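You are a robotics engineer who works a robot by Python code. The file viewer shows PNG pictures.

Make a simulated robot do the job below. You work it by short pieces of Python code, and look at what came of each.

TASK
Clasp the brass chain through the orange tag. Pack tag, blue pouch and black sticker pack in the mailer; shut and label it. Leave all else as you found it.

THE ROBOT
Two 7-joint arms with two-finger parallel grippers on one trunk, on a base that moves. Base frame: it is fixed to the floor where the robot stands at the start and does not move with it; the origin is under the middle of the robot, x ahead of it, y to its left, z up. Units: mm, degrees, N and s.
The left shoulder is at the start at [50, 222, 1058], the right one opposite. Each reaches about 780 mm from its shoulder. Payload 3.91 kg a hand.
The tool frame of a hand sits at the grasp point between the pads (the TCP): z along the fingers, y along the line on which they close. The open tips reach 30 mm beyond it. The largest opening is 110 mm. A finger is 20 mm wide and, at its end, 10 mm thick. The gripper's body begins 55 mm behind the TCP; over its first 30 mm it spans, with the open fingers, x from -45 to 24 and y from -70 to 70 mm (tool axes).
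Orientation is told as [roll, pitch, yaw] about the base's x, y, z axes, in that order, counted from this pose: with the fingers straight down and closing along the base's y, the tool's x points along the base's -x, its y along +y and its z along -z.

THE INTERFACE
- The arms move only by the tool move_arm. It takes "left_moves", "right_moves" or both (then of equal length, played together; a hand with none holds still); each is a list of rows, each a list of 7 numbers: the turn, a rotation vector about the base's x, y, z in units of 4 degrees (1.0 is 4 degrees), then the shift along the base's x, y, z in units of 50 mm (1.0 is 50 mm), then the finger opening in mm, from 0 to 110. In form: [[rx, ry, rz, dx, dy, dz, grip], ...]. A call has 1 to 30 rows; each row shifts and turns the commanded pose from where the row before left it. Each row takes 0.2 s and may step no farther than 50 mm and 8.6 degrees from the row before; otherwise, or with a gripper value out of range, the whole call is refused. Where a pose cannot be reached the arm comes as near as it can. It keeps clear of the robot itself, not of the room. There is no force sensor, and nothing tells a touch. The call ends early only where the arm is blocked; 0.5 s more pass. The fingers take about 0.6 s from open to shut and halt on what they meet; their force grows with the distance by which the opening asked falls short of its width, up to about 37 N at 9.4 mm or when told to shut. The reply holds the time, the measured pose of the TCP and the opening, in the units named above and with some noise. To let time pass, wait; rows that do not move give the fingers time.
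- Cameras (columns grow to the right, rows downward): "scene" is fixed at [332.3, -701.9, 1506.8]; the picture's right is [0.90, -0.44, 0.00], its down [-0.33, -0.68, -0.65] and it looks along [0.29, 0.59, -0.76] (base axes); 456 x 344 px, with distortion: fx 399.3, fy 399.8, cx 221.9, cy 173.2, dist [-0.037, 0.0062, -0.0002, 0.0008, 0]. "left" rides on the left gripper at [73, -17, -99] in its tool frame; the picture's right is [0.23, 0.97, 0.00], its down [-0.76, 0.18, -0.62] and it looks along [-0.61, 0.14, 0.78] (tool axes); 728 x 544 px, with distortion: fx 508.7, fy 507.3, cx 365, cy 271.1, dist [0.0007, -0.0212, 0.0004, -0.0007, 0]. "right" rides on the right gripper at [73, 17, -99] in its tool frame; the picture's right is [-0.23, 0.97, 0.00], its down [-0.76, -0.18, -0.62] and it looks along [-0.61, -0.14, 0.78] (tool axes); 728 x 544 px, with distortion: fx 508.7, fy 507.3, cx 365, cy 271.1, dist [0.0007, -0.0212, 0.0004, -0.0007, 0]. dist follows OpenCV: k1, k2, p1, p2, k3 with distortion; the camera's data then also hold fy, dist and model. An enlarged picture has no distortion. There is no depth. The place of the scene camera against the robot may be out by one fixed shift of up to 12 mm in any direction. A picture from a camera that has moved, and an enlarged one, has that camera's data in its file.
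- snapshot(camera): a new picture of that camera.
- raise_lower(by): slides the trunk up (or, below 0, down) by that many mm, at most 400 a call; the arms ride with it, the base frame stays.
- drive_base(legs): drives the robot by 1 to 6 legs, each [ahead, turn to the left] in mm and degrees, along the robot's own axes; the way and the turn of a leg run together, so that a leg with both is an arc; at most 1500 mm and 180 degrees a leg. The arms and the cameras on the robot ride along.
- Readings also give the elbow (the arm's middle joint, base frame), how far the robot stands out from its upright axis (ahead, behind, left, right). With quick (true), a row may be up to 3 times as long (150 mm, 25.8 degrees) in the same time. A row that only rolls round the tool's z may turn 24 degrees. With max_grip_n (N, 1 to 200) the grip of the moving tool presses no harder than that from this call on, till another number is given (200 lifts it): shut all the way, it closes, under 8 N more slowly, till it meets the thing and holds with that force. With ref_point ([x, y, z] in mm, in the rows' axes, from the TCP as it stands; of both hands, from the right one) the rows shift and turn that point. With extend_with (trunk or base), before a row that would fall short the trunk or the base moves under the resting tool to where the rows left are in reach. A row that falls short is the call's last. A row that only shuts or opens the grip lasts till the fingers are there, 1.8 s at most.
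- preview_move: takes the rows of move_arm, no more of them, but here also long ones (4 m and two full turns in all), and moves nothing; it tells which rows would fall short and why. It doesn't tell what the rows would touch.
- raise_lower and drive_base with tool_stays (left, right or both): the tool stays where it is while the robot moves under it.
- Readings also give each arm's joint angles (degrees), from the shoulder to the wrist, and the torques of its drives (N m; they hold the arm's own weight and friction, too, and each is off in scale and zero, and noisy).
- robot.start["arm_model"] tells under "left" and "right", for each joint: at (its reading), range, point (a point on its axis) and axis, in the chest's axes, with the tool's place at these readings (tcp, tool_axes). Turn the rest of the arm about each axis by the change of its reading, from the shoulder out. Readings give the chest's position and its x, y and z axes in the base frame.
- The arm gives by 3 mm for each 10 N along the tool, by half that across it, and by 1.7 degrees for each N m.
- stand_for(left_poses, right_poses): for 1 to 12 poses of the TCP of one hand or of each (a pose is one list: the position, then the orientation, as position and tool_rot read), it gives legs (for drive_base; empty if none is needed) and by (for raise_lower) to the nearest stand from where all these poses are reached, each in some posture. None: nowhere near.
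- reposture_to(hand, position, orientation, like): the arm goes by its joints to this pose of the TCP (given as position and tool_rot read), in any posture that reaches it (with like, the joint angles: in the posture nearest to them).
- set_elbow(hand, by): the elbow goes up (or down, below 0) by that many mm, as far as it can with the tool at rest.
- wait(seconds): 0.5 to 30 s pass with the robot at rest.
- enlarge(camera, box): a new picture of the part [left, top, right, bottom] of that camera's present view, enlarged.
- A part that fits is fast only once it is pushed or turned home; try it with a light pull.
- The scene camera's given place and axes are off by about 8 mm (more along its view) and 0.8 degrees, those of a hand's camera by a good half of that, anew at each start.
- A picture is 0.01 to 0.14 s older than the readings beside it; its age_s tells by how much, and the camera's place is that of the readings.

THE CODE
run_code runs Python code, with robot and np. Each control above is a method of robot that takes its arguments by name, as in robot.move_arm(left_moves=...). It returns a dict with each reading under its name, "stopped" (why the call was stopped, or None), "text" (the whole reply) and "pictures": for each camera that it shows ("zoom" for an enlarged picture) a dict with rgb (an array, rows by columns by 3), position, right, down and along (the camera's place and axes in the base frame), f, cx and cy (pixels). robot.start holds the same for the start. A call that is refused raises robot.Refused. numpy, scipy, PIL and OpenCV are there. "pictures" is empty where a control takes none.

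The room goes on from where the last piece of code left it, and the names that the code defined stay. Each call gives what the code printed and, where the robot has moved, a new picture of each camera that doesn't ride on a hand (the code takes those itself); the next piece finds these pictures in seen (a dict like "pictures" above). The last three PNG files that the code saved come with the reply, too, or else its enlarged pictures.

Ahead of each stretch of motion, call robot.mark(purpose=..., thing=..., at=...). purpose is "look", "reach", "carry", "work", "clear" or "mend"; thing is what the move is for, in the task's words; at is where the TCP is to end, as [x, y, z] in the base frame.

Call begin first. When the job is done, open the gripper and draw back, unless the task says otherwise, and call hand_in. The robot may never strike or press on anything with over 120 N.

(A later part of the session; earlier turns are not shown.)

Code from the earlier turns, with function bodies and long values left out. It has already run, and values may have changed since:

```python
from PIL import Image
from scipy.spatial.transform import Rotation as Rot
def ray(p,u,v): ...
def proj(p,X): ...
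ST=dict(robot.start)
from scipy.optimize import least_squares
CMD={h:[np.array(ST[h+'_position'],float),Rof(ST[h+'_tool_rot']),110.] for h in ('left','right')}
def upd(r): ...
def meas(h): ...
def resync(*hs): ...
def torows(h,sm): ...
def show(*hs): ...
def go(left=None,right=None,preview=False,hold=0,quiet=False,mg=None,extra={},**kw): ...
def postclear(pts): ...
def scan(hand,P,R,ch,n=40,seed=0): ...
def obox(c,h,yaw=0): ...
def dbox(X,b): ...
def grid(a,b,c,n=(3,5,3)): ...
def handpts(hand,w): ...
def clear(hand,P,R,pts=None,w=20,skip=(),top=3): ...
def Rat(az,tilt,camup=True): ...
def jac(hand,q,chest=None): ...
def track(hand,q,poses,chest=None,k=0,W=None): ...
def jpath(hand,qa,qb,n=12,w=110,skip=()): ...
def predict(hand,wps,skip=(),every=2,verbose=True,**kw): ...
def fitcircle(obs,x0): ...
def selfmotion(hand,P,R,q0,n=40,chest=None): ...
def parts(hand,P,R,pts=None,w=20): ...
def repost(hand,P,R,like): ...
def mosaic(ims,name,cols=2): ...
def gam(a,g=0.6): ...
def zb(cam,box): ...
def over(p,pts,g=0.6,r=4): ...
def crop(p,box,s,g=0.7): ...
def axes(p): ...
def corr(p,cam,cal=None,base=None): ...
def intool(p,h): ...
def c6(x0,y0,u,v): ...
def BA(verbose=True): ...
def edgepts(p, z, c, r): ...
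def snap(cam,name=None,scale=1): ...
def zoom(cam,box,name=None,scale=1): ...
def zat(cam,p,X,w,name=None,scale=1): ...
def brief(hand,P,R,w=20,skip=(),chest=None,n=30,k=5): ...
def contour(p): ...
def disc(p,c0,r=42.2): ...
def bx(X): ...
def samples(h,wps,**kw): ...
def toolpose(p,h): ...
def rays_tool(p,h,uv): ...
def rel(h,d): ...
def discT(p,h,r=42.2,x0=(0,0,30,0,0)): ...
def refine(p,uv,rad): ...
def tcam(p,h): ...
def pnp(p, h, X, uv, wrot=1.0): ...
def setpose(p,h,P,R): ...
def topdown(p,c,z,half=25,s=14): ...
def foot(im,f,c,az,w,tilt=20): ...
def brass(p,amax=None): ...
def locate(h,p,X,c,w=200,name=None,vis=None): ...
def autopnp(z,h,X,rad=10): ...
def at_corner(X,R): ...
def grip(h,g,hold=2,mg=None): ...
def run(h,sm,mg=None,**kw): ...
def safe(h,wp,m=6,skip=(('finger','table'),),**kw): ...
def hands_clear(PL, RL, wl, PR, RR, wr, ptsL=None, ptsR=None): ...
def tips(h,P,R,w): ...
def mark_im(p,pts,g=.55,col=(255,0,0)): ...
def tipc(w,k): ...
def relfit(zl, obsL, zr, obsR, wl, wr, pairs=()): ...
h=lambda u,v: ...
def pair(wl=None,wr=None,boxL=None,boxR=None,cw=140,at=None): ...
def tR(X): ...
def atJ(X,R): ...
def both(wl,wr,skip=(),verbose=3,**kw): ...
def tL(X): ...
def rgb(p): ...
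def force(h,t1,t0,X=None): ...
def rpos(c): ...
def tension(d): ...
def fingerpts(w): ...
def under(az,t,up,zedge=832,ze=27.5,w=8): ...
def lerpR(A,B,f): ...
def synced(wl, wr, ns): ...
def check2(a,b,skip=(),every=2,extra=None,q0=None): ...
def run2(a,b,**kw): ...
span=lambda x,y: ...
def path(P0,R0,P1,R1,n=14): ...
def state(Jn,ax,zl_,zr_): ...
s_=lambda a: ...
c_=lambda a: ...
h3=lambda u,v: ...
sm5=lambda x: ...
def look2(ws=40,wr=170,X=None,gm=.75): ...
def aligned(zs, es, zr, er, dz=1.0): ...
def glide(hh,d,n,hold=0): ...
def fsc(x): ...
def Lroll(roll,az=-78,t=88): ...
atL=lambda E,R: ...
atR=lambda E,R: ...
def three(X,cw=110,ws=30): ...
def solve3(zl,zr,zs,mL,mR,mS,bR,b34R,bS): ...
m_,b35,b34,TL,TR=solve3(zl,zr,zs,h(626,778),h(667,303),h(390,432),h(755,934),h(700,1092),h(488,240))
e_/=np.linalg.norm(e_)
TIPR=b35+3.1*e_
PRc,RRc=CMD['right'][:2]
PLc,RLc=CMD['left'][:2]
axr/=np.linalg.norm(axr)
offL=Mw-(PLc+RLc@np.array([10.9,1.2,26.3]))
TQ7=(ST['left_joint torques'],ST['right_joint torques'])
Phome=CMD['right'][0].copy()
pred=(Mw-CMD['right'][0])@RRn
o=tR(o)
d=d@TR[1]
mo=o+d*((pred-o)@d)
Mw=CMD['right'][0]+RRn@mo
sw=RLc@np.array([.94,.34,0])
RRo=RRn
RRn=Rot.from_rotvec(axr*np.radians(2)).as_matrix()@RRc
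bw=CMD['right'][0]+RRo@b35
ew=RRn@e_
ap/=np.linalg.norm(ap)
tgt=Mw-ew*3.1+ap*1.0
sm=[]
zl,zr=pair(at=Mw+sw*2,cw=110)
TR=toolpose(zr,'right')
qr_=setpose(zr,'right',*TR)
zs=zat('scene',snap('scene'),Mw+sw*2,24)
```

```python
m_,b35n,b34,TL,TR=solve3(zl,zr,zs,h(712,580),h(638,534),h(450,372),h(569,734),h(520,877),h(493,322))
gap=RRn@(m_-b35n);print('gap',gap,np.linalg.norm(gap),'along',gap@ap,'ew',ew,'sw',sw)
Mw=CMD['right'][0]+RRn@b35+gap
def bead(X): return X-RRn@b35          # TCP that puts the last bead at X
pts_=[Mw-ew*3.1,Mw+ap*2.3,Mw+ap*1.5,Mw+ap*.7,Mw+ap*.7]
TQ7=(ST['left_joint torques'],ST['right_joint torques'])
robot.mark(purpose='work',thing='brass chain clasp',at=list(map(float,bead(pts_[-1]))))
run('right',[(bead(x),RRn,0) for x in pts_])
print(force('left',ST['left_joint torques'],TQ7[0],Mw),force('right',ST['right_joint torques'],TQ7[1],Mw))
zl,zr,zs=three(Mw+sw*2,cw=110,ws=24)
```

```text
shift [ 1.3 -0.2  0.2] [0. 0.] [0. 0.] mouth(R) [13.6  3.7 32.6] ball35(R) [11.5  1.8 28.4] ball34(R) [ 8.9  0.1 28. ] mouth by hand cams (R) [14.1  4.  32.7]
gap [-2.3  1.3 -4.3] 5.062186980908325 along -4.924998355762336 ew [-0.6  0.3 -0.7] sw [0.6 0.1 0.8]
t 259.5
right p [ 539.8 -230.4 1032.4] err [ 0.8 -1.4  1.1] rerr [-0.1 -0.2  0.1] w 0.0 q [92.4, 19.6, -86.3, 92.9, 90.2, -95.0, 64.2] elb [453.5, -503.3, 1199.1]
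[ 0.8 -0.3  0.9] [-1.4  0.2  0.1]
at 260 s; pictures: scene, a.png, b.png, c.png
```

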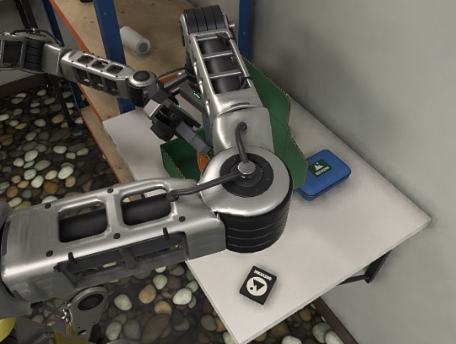

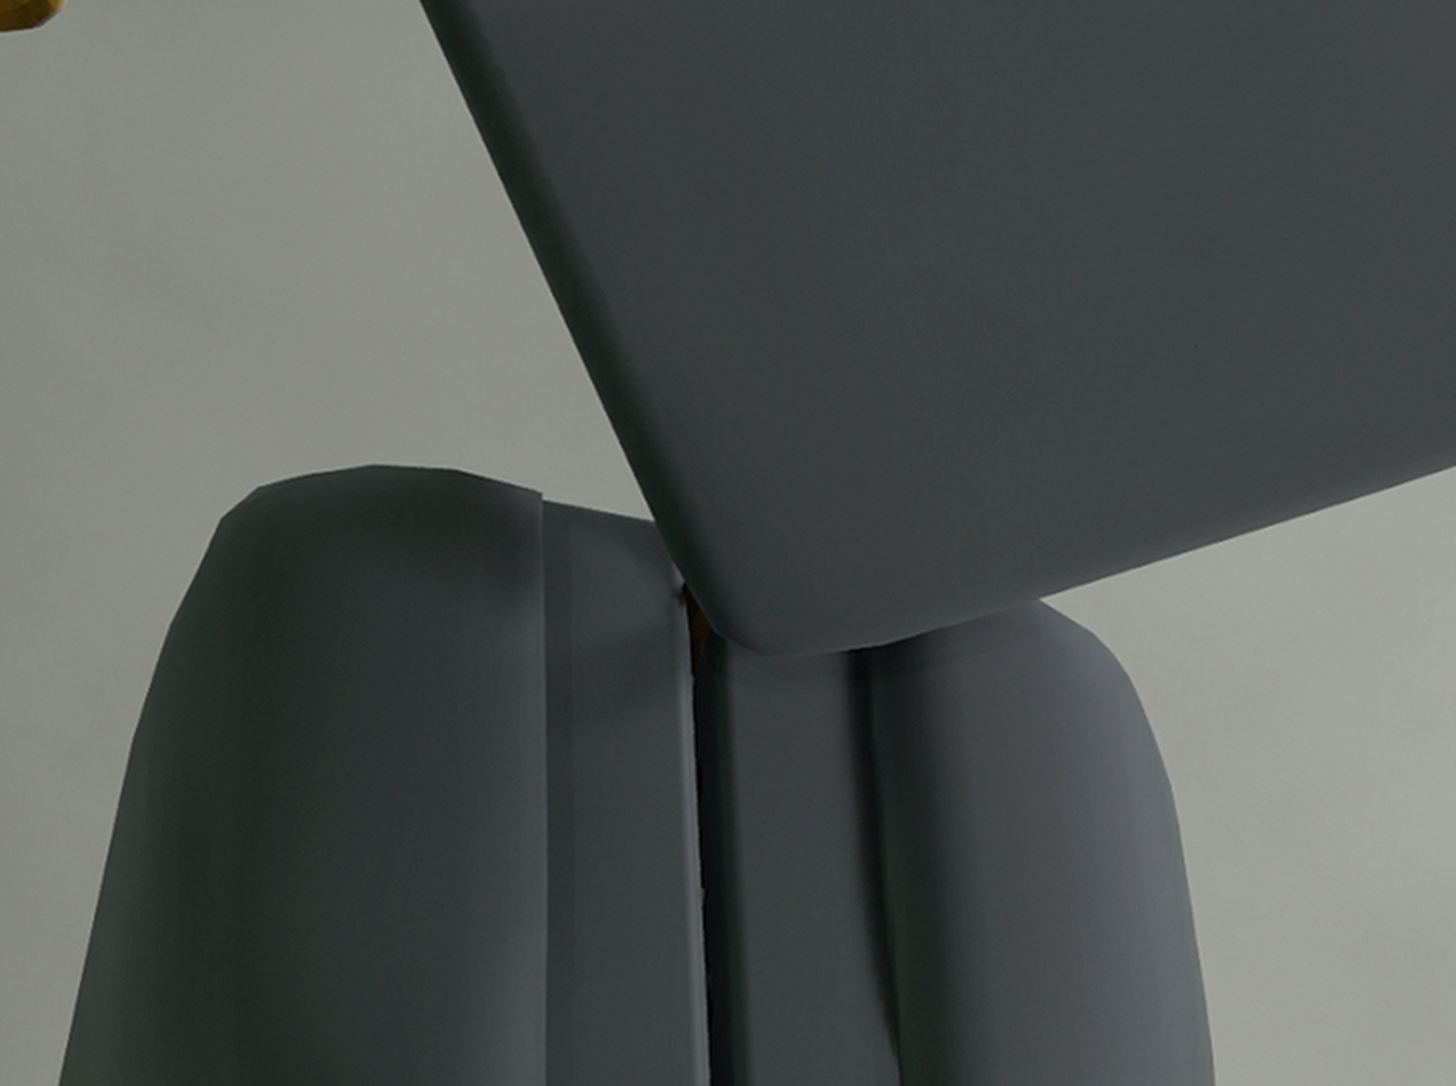

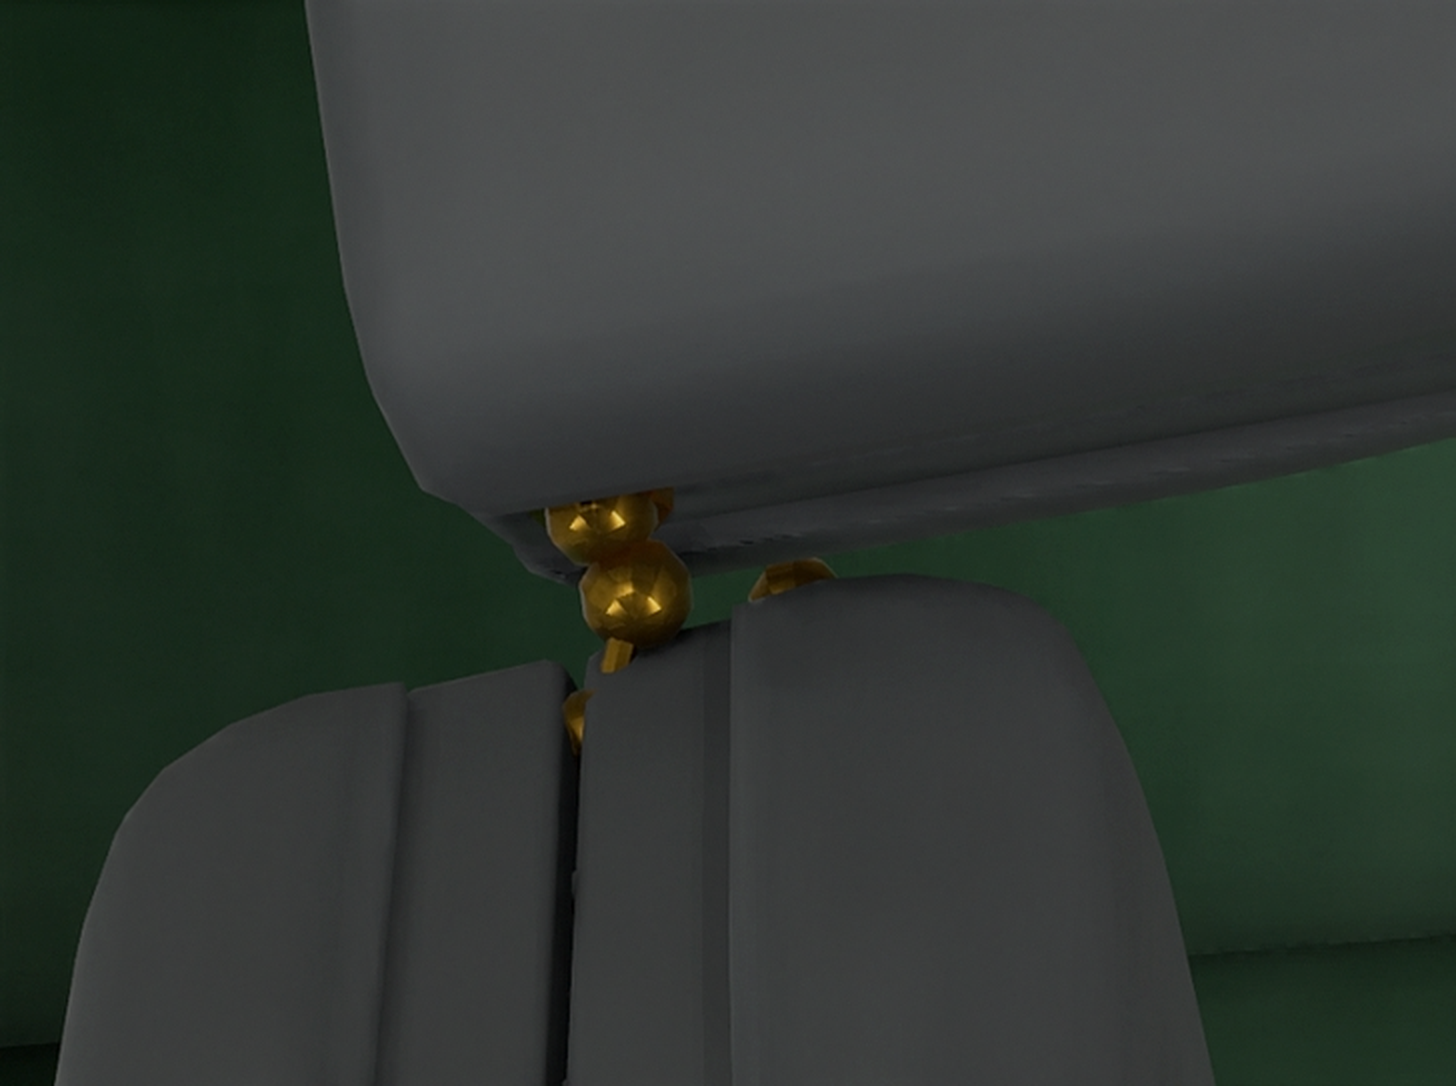

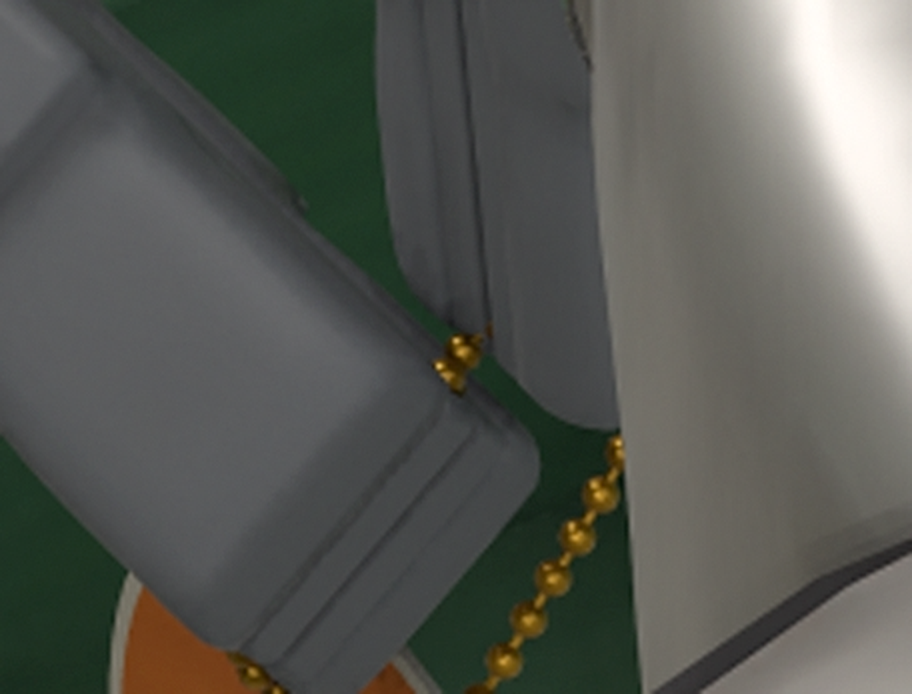

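```python
m_,b35n,b34,TL,TR=solve3(zl,zr,zs,h(765,580),h(601,510),h(449,373),h(636,594),h(588,735),h(463,351))
gap=RRn@(m_-b35n);lat=gap-ap*(gap@ap);print('gap',gap,np.linalg.norm(gap),'lat',lat)
Ppress=CMD['right'][0]+lat
robot.mark(purpose='work',thing='brass chain clasp',at=list(map(float,Ppress-ap*2.5)))
run('right',[(Ppress,RRn,0),(Ppress-ap*1.2,RRn,0),(Ppress-ap*2.5,RRn,0),(Ppress-ap*2.5,RRn,0)]);show('left')
print(force('left',ST['left_joint torques'],TQ7[0],Mw),force('right',ST['right_joint torques'],TQ7[1],Mw))
zl,zr,zs=three(Mw+sw*1,cw=110,ws=24)
```

```text
shift [ 0.7 -0.3  0.1] [0.1 0.1] [0.1 0.1] mouth(R) [12.9  1.4 29.1] ball35(R) [11.4  1.8 28.4] ball34(R) [ 8.8  0.1 28. ] mouth by hand cams (R) [13.2  1.6 29.4]
gap [-1.4 -0.7 -0.7] 1.6884602454928106 lat [-0.5 -0.8  0.3]
t 261.2
right p [ 538.5 -230.7 1031.3] err [ 1.5 -1.1  1.6] rerr [-0.1 -0.2  0.1] w 0.0 q [92.2, 19.9, -86.4, 93.4, 90.0, -94.9, 64.4] elb [452.8, -502.3, 1197.5]
left p [ 514.3 -208.   996.3] err [ 0.1 -0.2 -0.1] rerr [ 0.2 -0.2 -0.1] w 0.0 q [44.9, 41.1, -67.7, 103.3, 145.4, -26.3, 143.5] elb [283.1, 192.5, 1022.9]
[ 2.4 -0.3  3.3] [-3.5 -0.7 -1.4]
at 262 s; pictures: scene, a.png, b.png, c.png
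```

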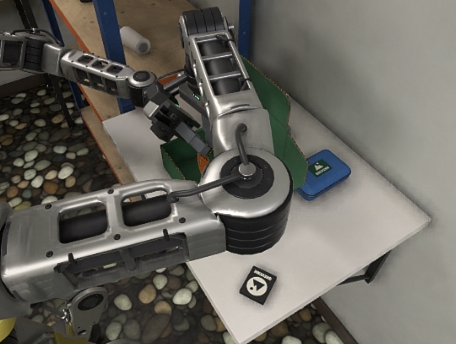

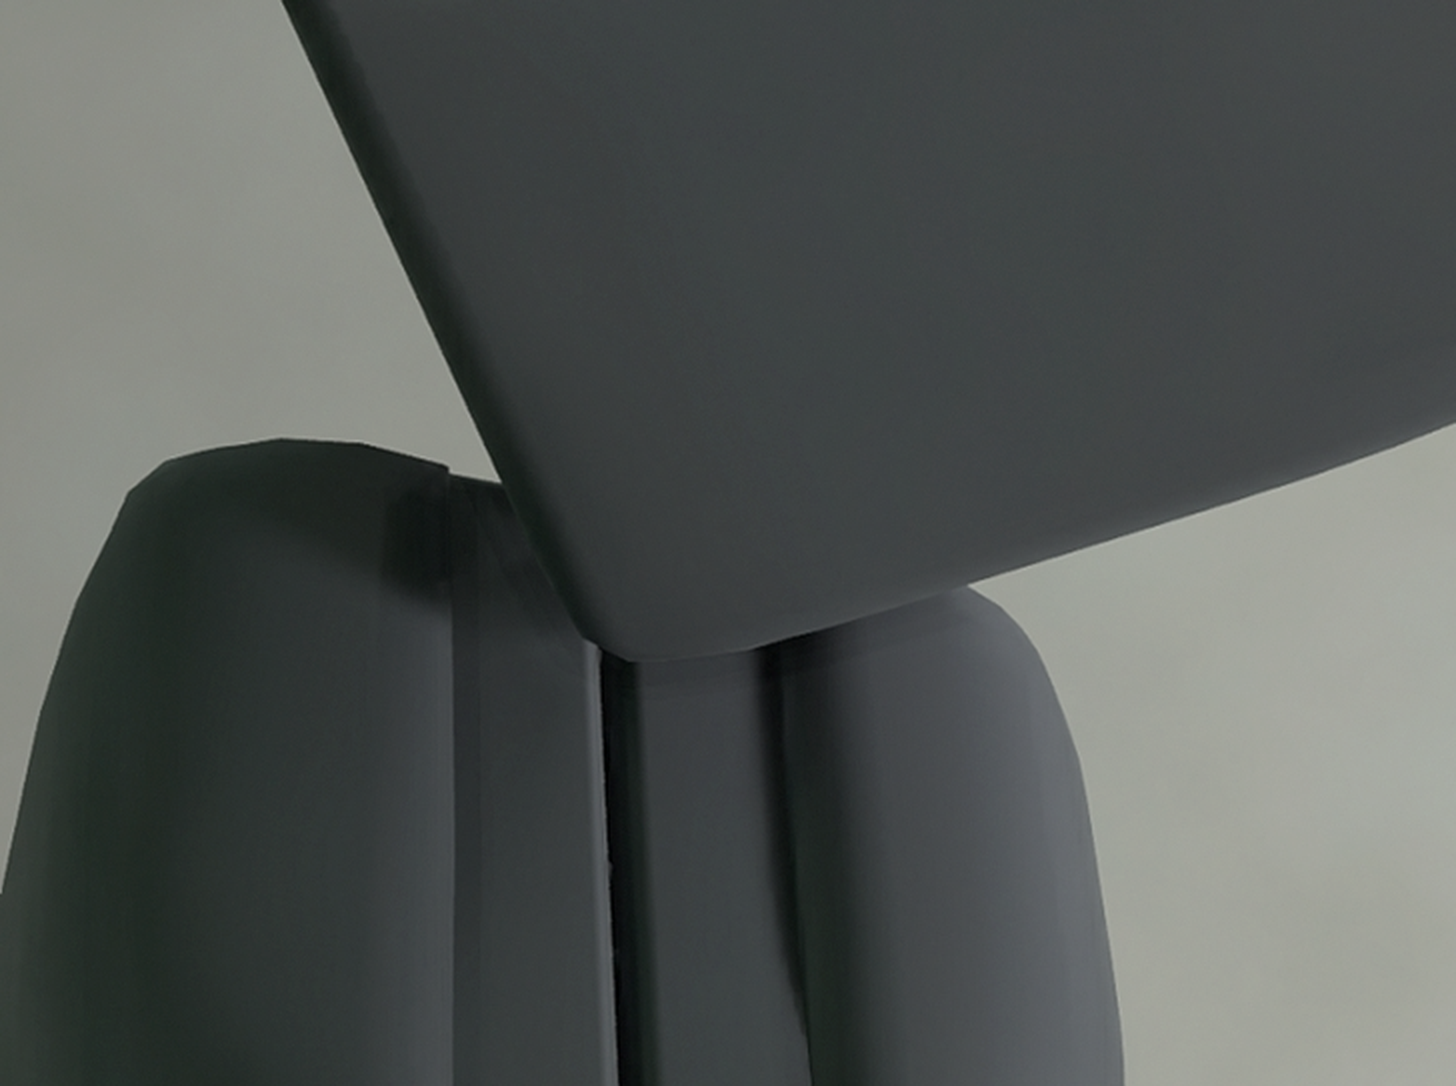

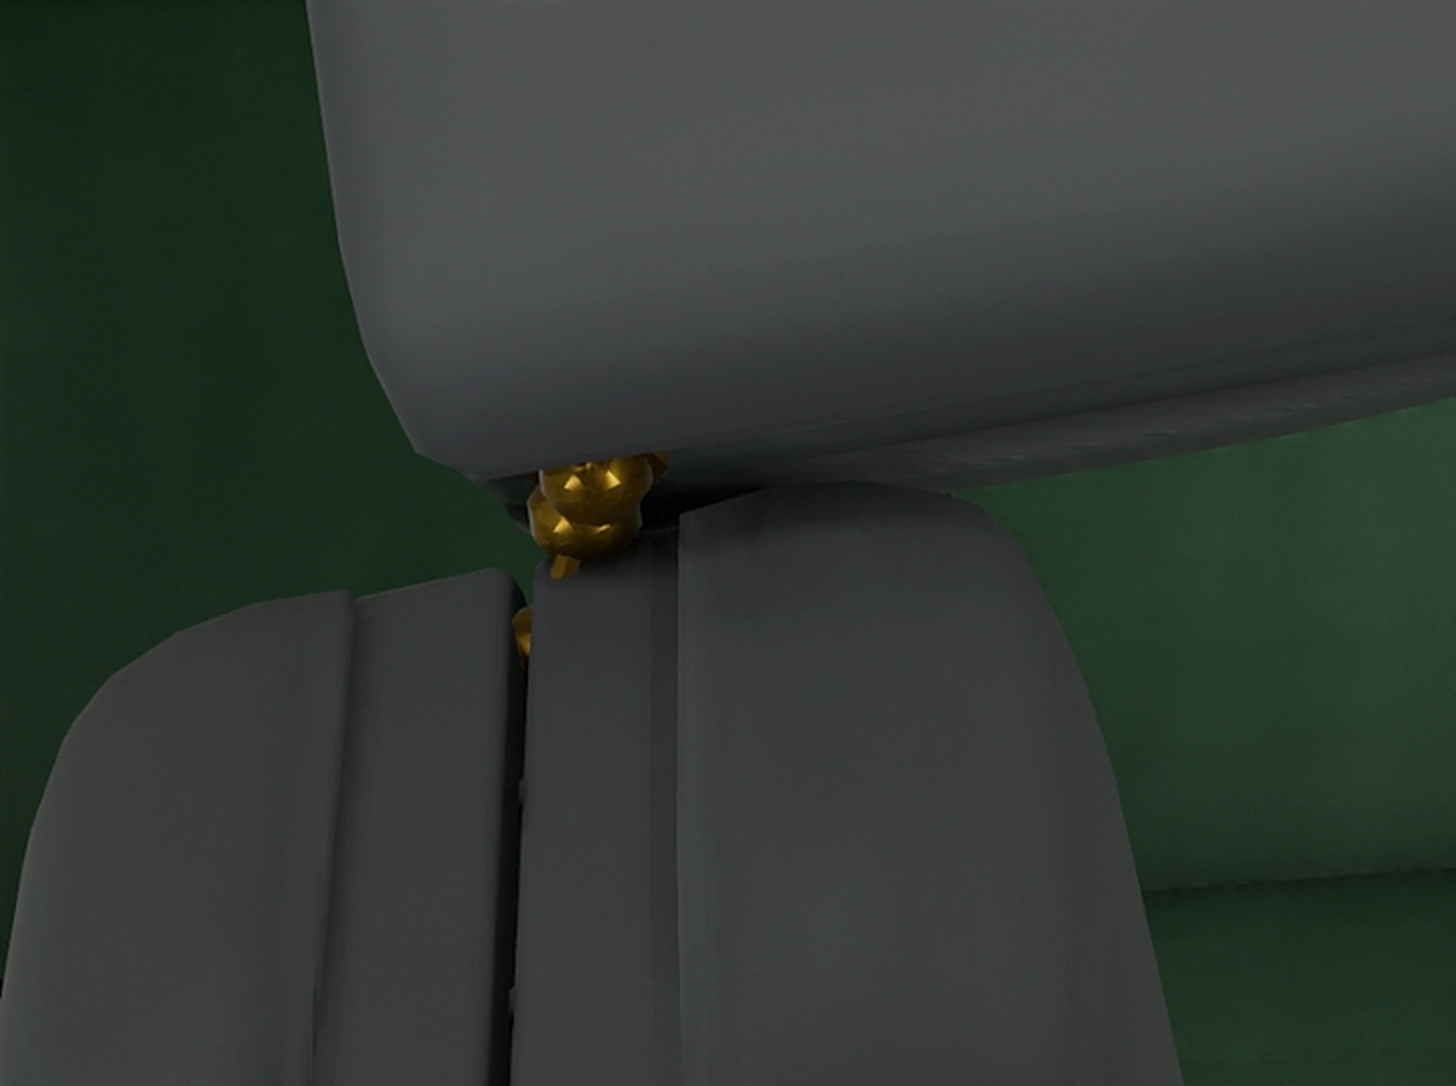

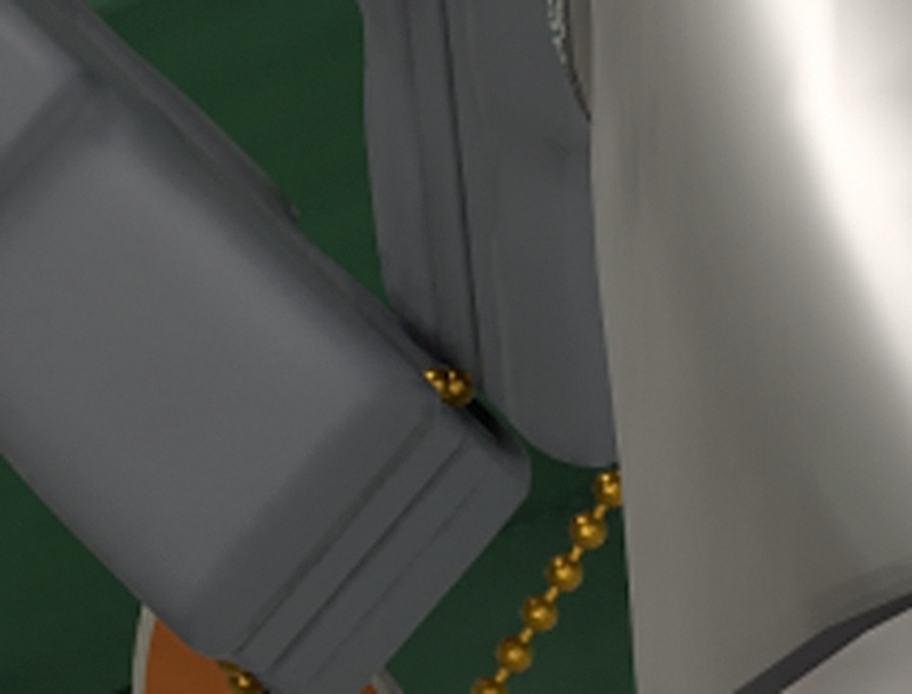

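```python
Phome=CMD['right'][0].copy()
robot.mark(purpose='work',thing='brass chain clasp, light pull',at=list(map(float,Phome+ap*8.5)))
r=run('right',[(Phome+ap*k,RRn,0) for k in(2,4.5,7,8.5)]);show('left')
print(force('left',ST['left_joint torques'],TQ7[0],Mw),force('right',ST['right_joint torques'],TQ7[1],Mw))
zl,zr,zs=three(Mw+sw*2,cw=110,ws=24)
```

```text
t 263.1
right p [ 542.2 -232.1 1036.8] err [ 0.  -1.7  0.4] rerr [-0.1 -0.1  0. ] w 0.0 q [92.8, 19.7, -85.9, 92.3, 90.6, -95.6, 63.5] elb [449.6, -504.0, 1202.4]
left p [ 515.1 -208.   996.9] err [ 0.9 -0.2  0.5] rerr [ 0.2 -0.3  0. ] w 0.0 q [44.9, 41.0, -67.6, 103.2, 145.4, -26.3, 143.5] elb [283.1, 192.5, 1022.9]
[ 1.  -1.2 -0.2] [-0.9 -0.5  2.4]
at 264 s; pictures: scene, a.png, b.png, c.png
```

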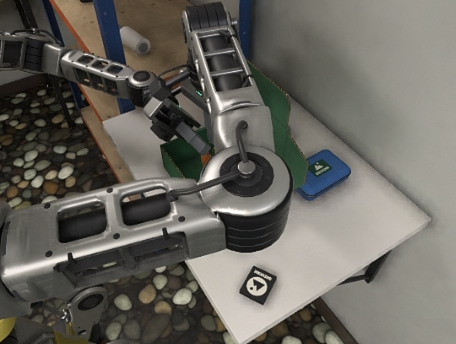

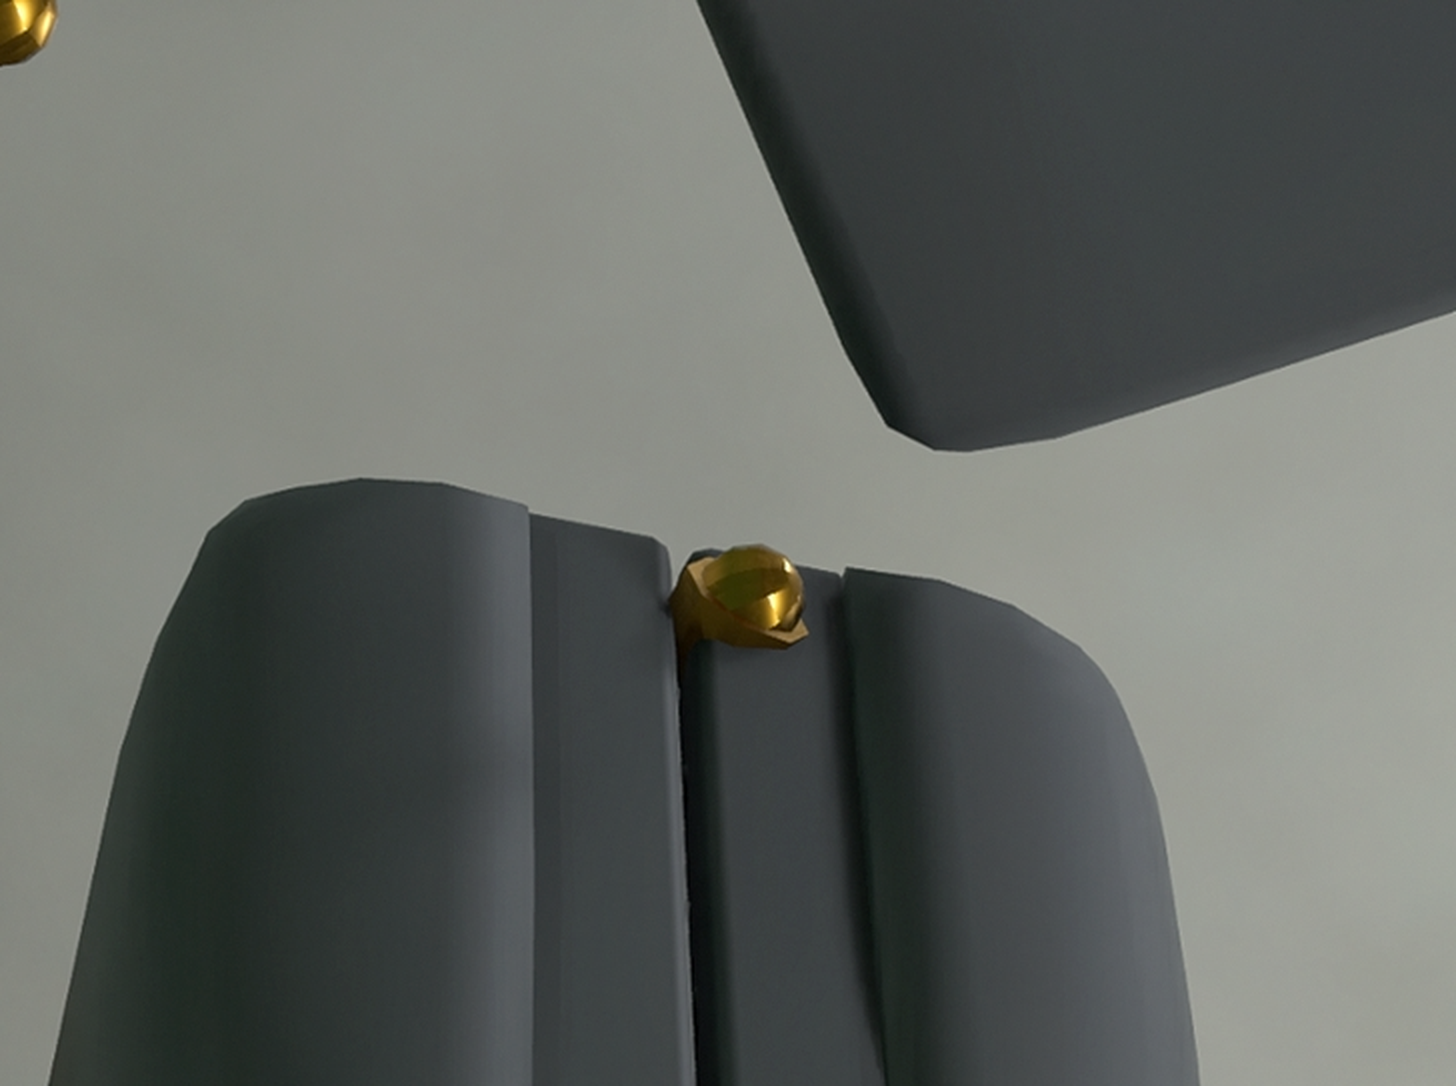

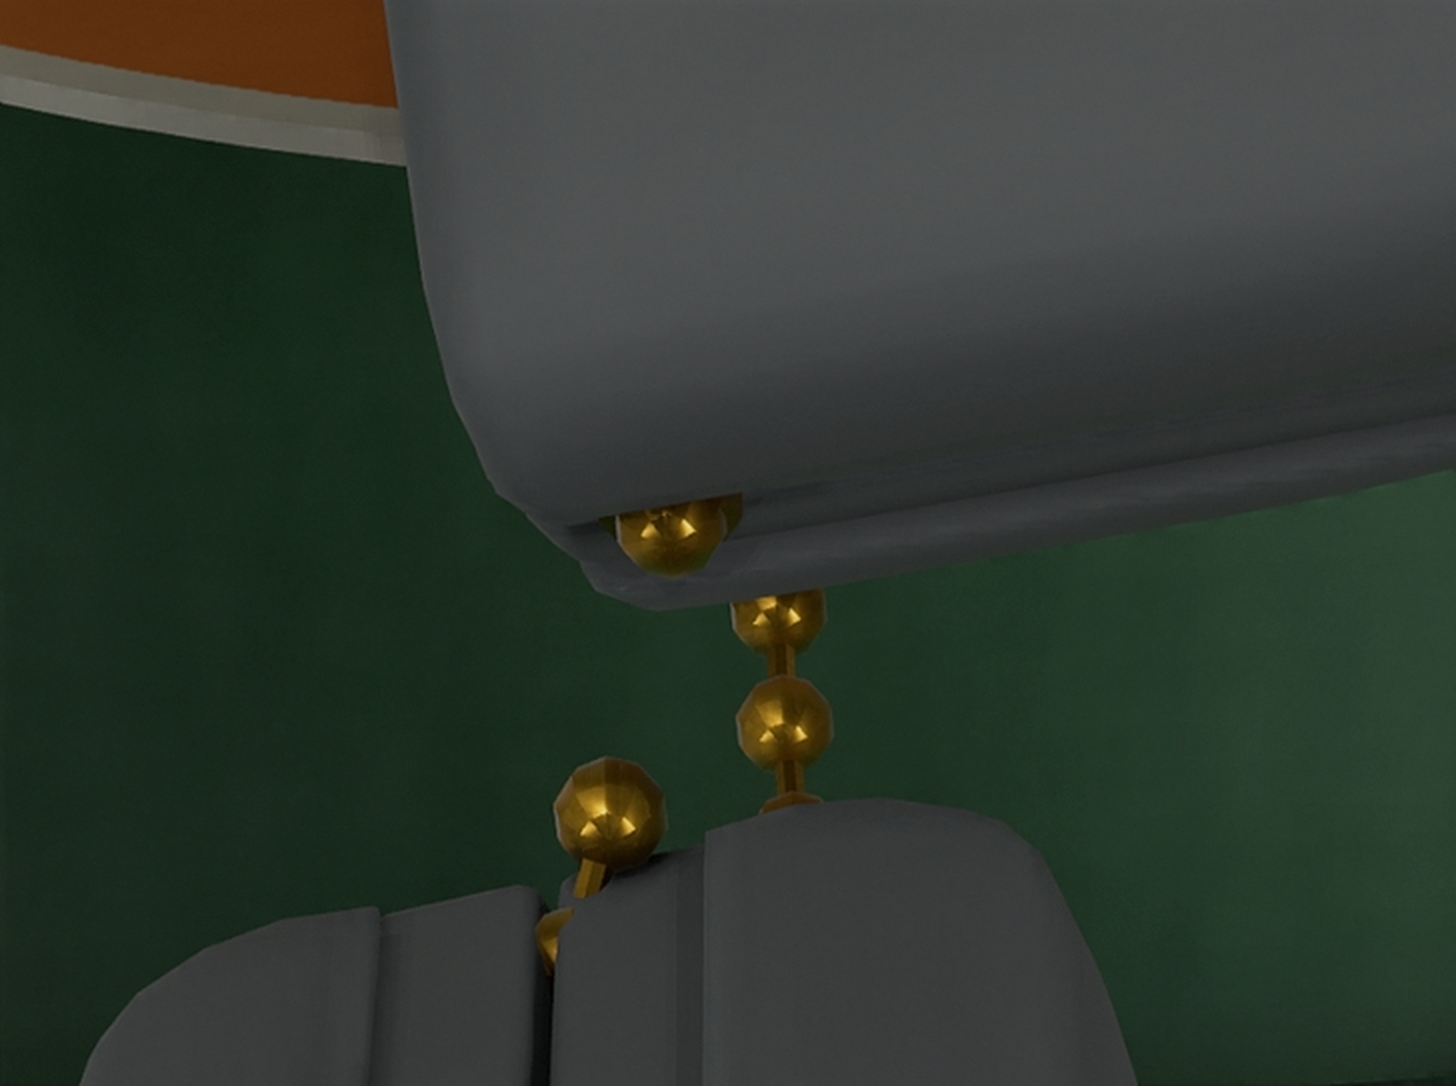

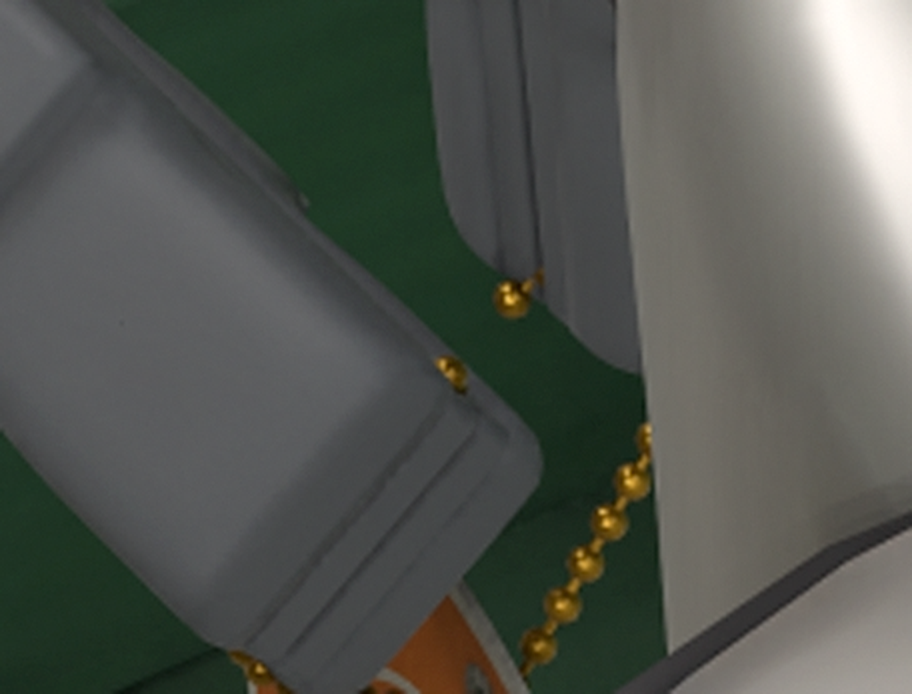

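```python
m_,b35n,b34,TL,TR=solve3(zl,zr,zs,h(752,594),h(671,521),h(450,373),h(609,813),h(560,957),h(512,299))
Mw=CMD['right'][0]+RRn@(b35+m_-b35n)
zLw=RLc[:,2];RRo=RRn
for p_ in(0,10,16,22):
    Rn=Rot.from_rotvec(zLw*np.radians(p_)).as_matrix()@RRo
    ch=(e_+[1,0,0])/np.linalg.norm(e_+[1,0,0])
    print(p_,np.round(Rn[:,2],2),np.degrees(np.arccos(-(Rn@e_)@sw)).round(),np.degrees(np.arccos(-(Rn@ch)@sw)).round(),[hands_clear(PLc+(Mw-(PLc+RLc@np.array([10.9,1.2,26.3]))),RLc,0,Mw-Rn@b35+sw*k,Rn,0)[0] for k in(1.2,0)])
```

```text
shift [0.7 0.4 0.7] [0. 0.] [0. 0.] mouth(R) [14.9  3.9 34. ] ball35(R) [11.4  1.7 28.6] ball34(R) [ 8.8  0.1 28. ] mouth by hand cams (R) [15.4  4.2 34.1]
0 [ 0. -0. -1.] 22.0 32.0 [(1.9, 'rtipA', 'ltipB'), (0.7, 'rtipA', 'ltipB')]
10 [ 0.2  0.  -1. ] 23.0 23.0 [(2.3, 'rtipA', 'ltipB'), (1.1, 'rtipA', 'ltipB')]
16 [ 0.3  0.  -0.9] 25.0 18.0 [(2.5, 'rtipA', 'ltipB'), (1.4, 'rtipA', 'ltipB')]
22 [ 0.4  0.1 -0.9] 28.0 14.0 [(2.7, 'rtipA', 'ltipB'), (1.6, 'rtipA', 'ltipB')]
at 264 s; pictures: none, as the robot has not moved
```

```python
RRn=Rot.from_rotvec(zLw*np.radians(16)).as_matrix()@RRo
ap=RLc@np.array([.975,.22,0.03]);ap/=np.linalg.norm(ap)
bw=CMD['right'][0]+RRo@b35;tgt=Mw+ap*3.6
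sm=[]
for f in(.25,.6,.9,1):
    Rn=lerpR(RRo,RRn,f);sm.append((bw+(tgt-bw)*f**1.5-Rn@b35,Rn,0))
check2([tuple(CMD['left'])]*4,sm,skip=('tag',),extra=span,every=3)
robot.mark(purpose='work',thing='brass chain clasp',at=list(map(float,sm[-1][0])))
run('right',sm)
zl,zr,zs=three(Mw+sw*2,cw=110,ws=24)
```

```text
0 [ 45.  41. -68. 103. 145. -26. 144.] [ 93.  21. -86.  96.  87. -93.  66.] (35, 'cam', 'lid') (62, 'body', 'lid') (6.5, 'rtipA', 'ltipA') miss 0.0 span 47
3 [ 45.  41. -68. 103. 145. -26. 144.] [ 94.  24. -88. 108.  77. -89.  75.] (35, 'cam', 'lid') (84, 'body', 'lid') (4.8, 'rtipA', 'ltipB') miss 0.0 span 46
t 265.0
right p [ 532.  -232.8 1036.9] err [-0.6 -2.   1.6] rerr [-0.2 -0.   0.1] w 0.0 q [95.0, 24.1, -89.0, 107.9, 77.8, -89.0, 75.5] elb [445.5, -524.9, 1208.6]
at 266 s; pictures: scene, a.png, b.png, c.png
```

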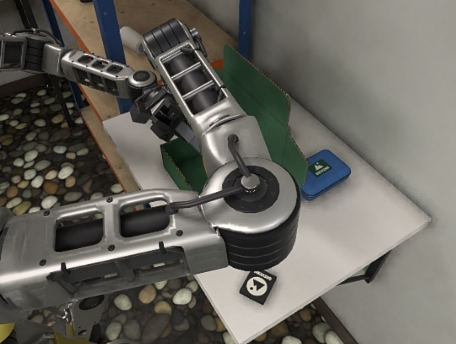

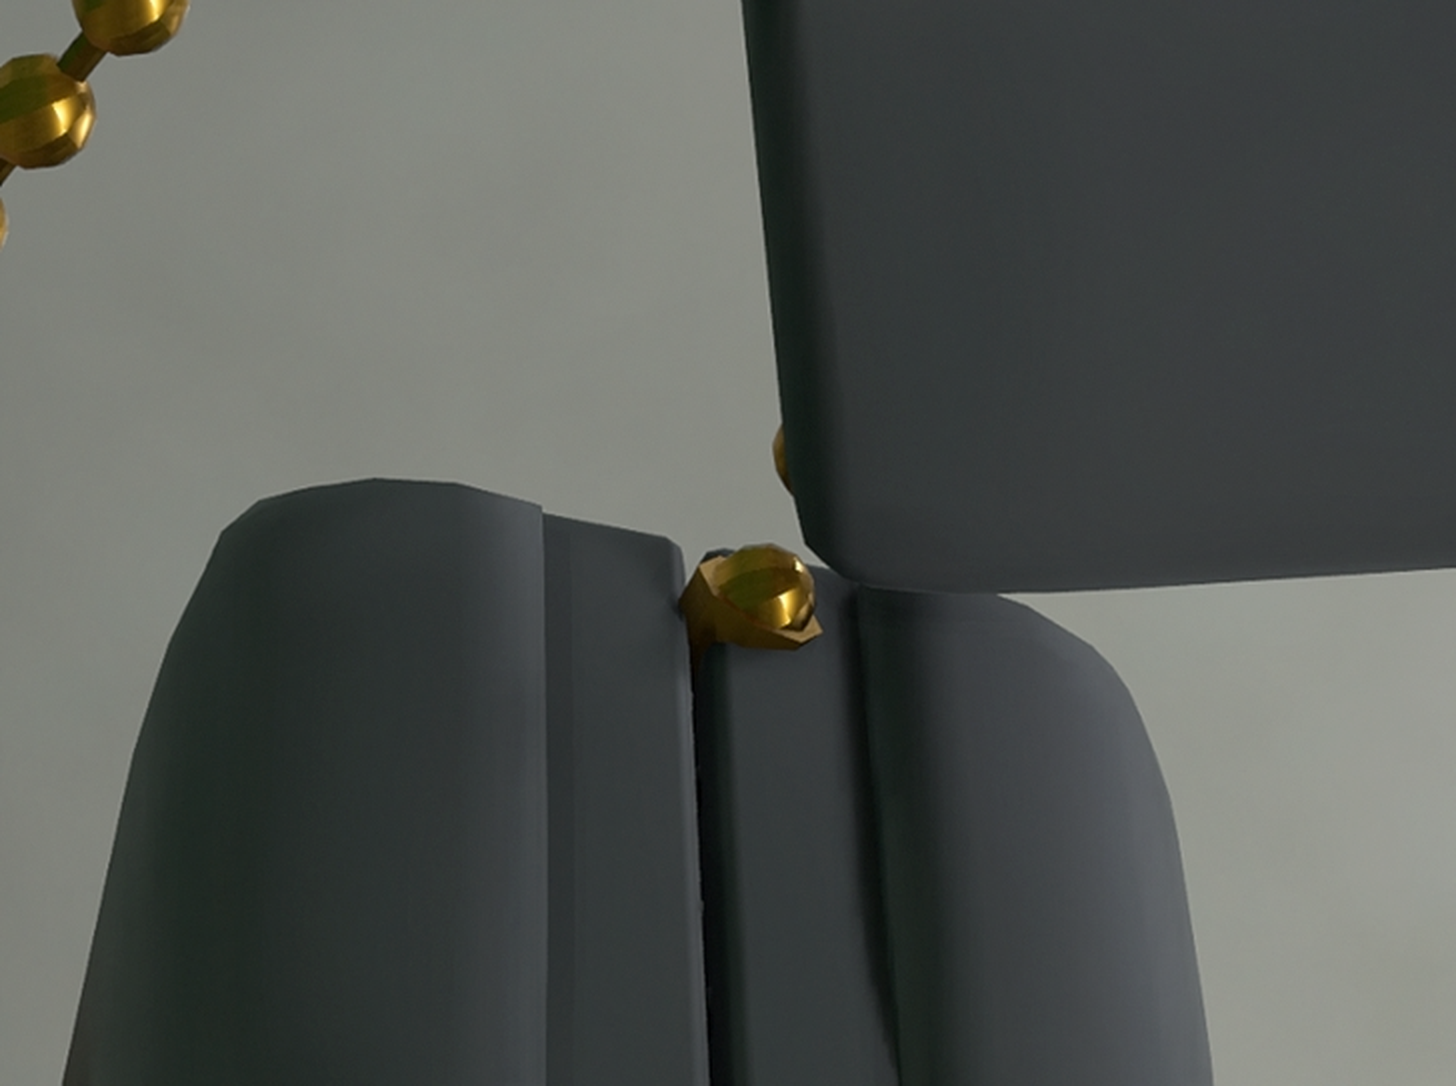

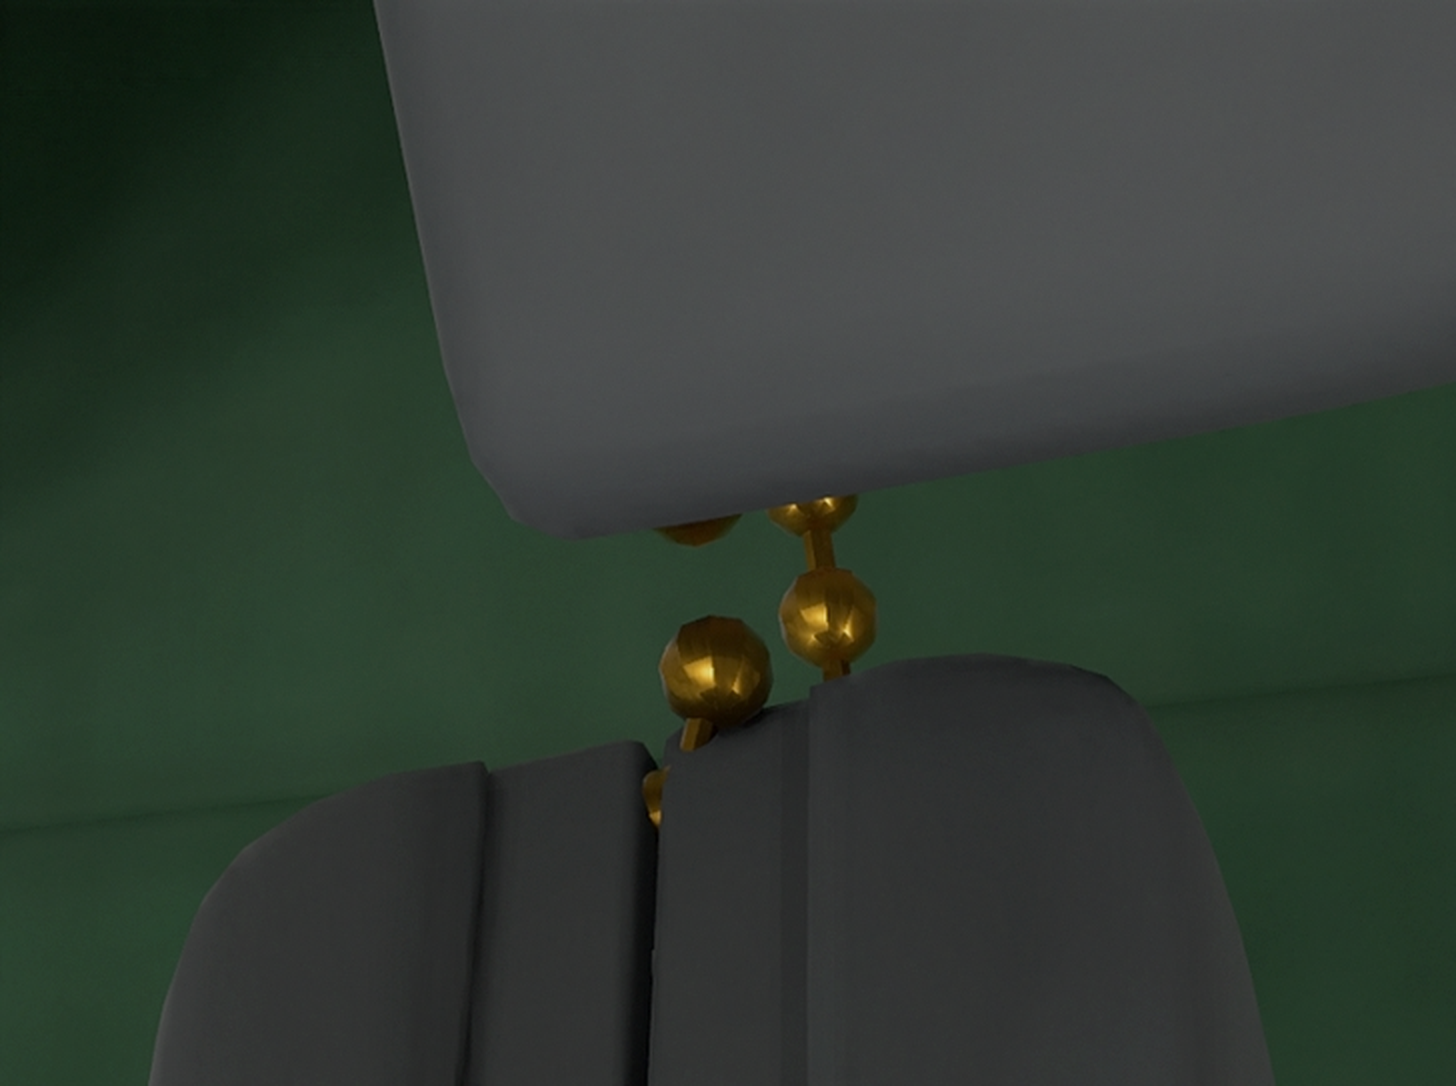

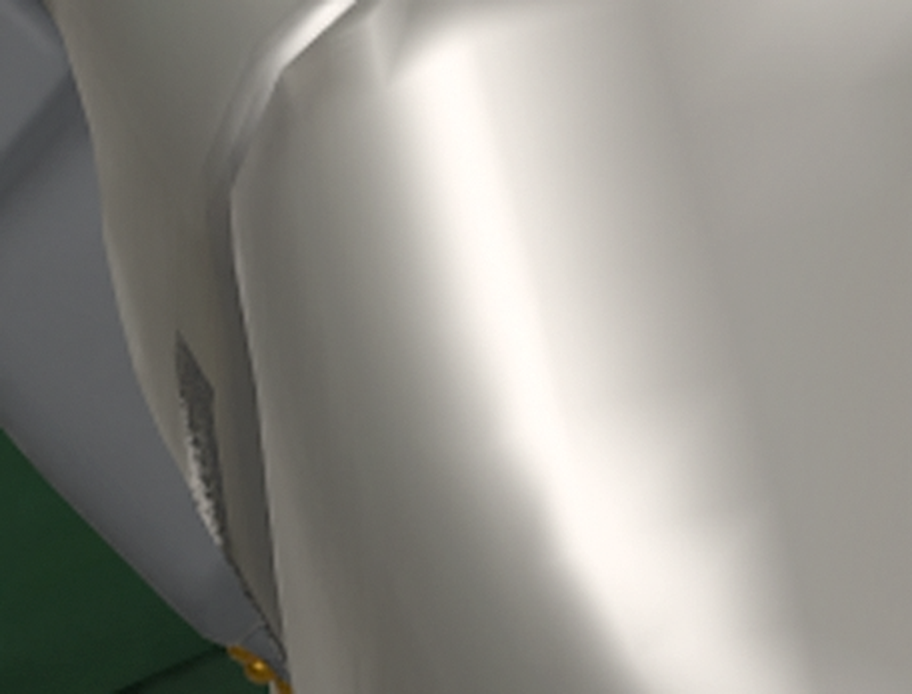

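```python
def solve2(zl,zr,mL,bL,mR,bR):
    TL=toolpose(zl,'left');TR=toolpose(zr,'right');qr=setpose(zr,'right',*TR);ql=setpose(zl,'left',*TL)
    o,d=ray(ql,*mL);oo=(o-TL[0])@TL[1];dd=d@TL[1];Xm=o+d*(26.3-oo[2])/dd[2]       # the mouth, fixed in the left hand
    o2,d2=ray(qr,*bR);Xb=o2+d2*((TR[0]+TR[1]@b35-o2)@d2)                            # the bead, fixed in the right hand
    ob,db=ray(ql,*bL);om,dm=ray(qr,*mR)
    def f(x):      # x: shift of the left hand
        a=Xb-(ob+x);b=Xm+x-om
        return np.r_[a-db*(a@db),b-dm*(b@dm),x/30]
    s=least_squares(f,np.zeros(3));g=Xm+s.x-Xb
    print('shift',s.x,'res',np.round(s.fun[:6],2),'gap',g,np.linalg.norm(g).round(2),'in left axes',g@TL[1]);return g
g=solve2(zl,zr,h(764,594),h(826,457),h(695,492),h(716,671))
Mw=CMD['right'][0]+RRn@b35+g
print('lateral',g-ap*(g@ap))
TQ7=(ST['left_joint torques'],ST['right_joint torques'])
robot.mark(purpose='work',thing='brass chain clasp',at=list(map(float,bead(Mw+ap*1.2))))
run('right',[(bead(Mw+ap*k),RRn,0) for k in(3.0,2.2,1.2,1.2)])
print(force('left',ST['left_joint torques'],TQ7[0],Mw),force('right',ST['right_joint torques'],TQ7[1],Mw))
zl,zr=pair(at=Mw+sw*1,cw=110)
```

```text
shift [ 1.2  1.4 -0.1] res [ 0.1 -0.   0.1  0.1 -0.   0.1] gap [-2.5 -0.3 -2.4] 3.48 in left axes [-3.4 -0.5 -0.1]
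lateral [-0.2 -0.   0.2]
t 266.6
right p [ 530.  -233.2 1034.7] err [-1.  -2.2  1. ] rerr [ 0.2 -0.2  0.1] w 0.0 q [94.8, 24.6, -88.9, 108.6, 77.3, -88.6, 75.9] elb [446.4, -526.7, 1208.6]
[1.  1.  1.3] [ 0.1 -1.2 -1.8]
at 267 s; pictures: scene, a.png, b.png
```

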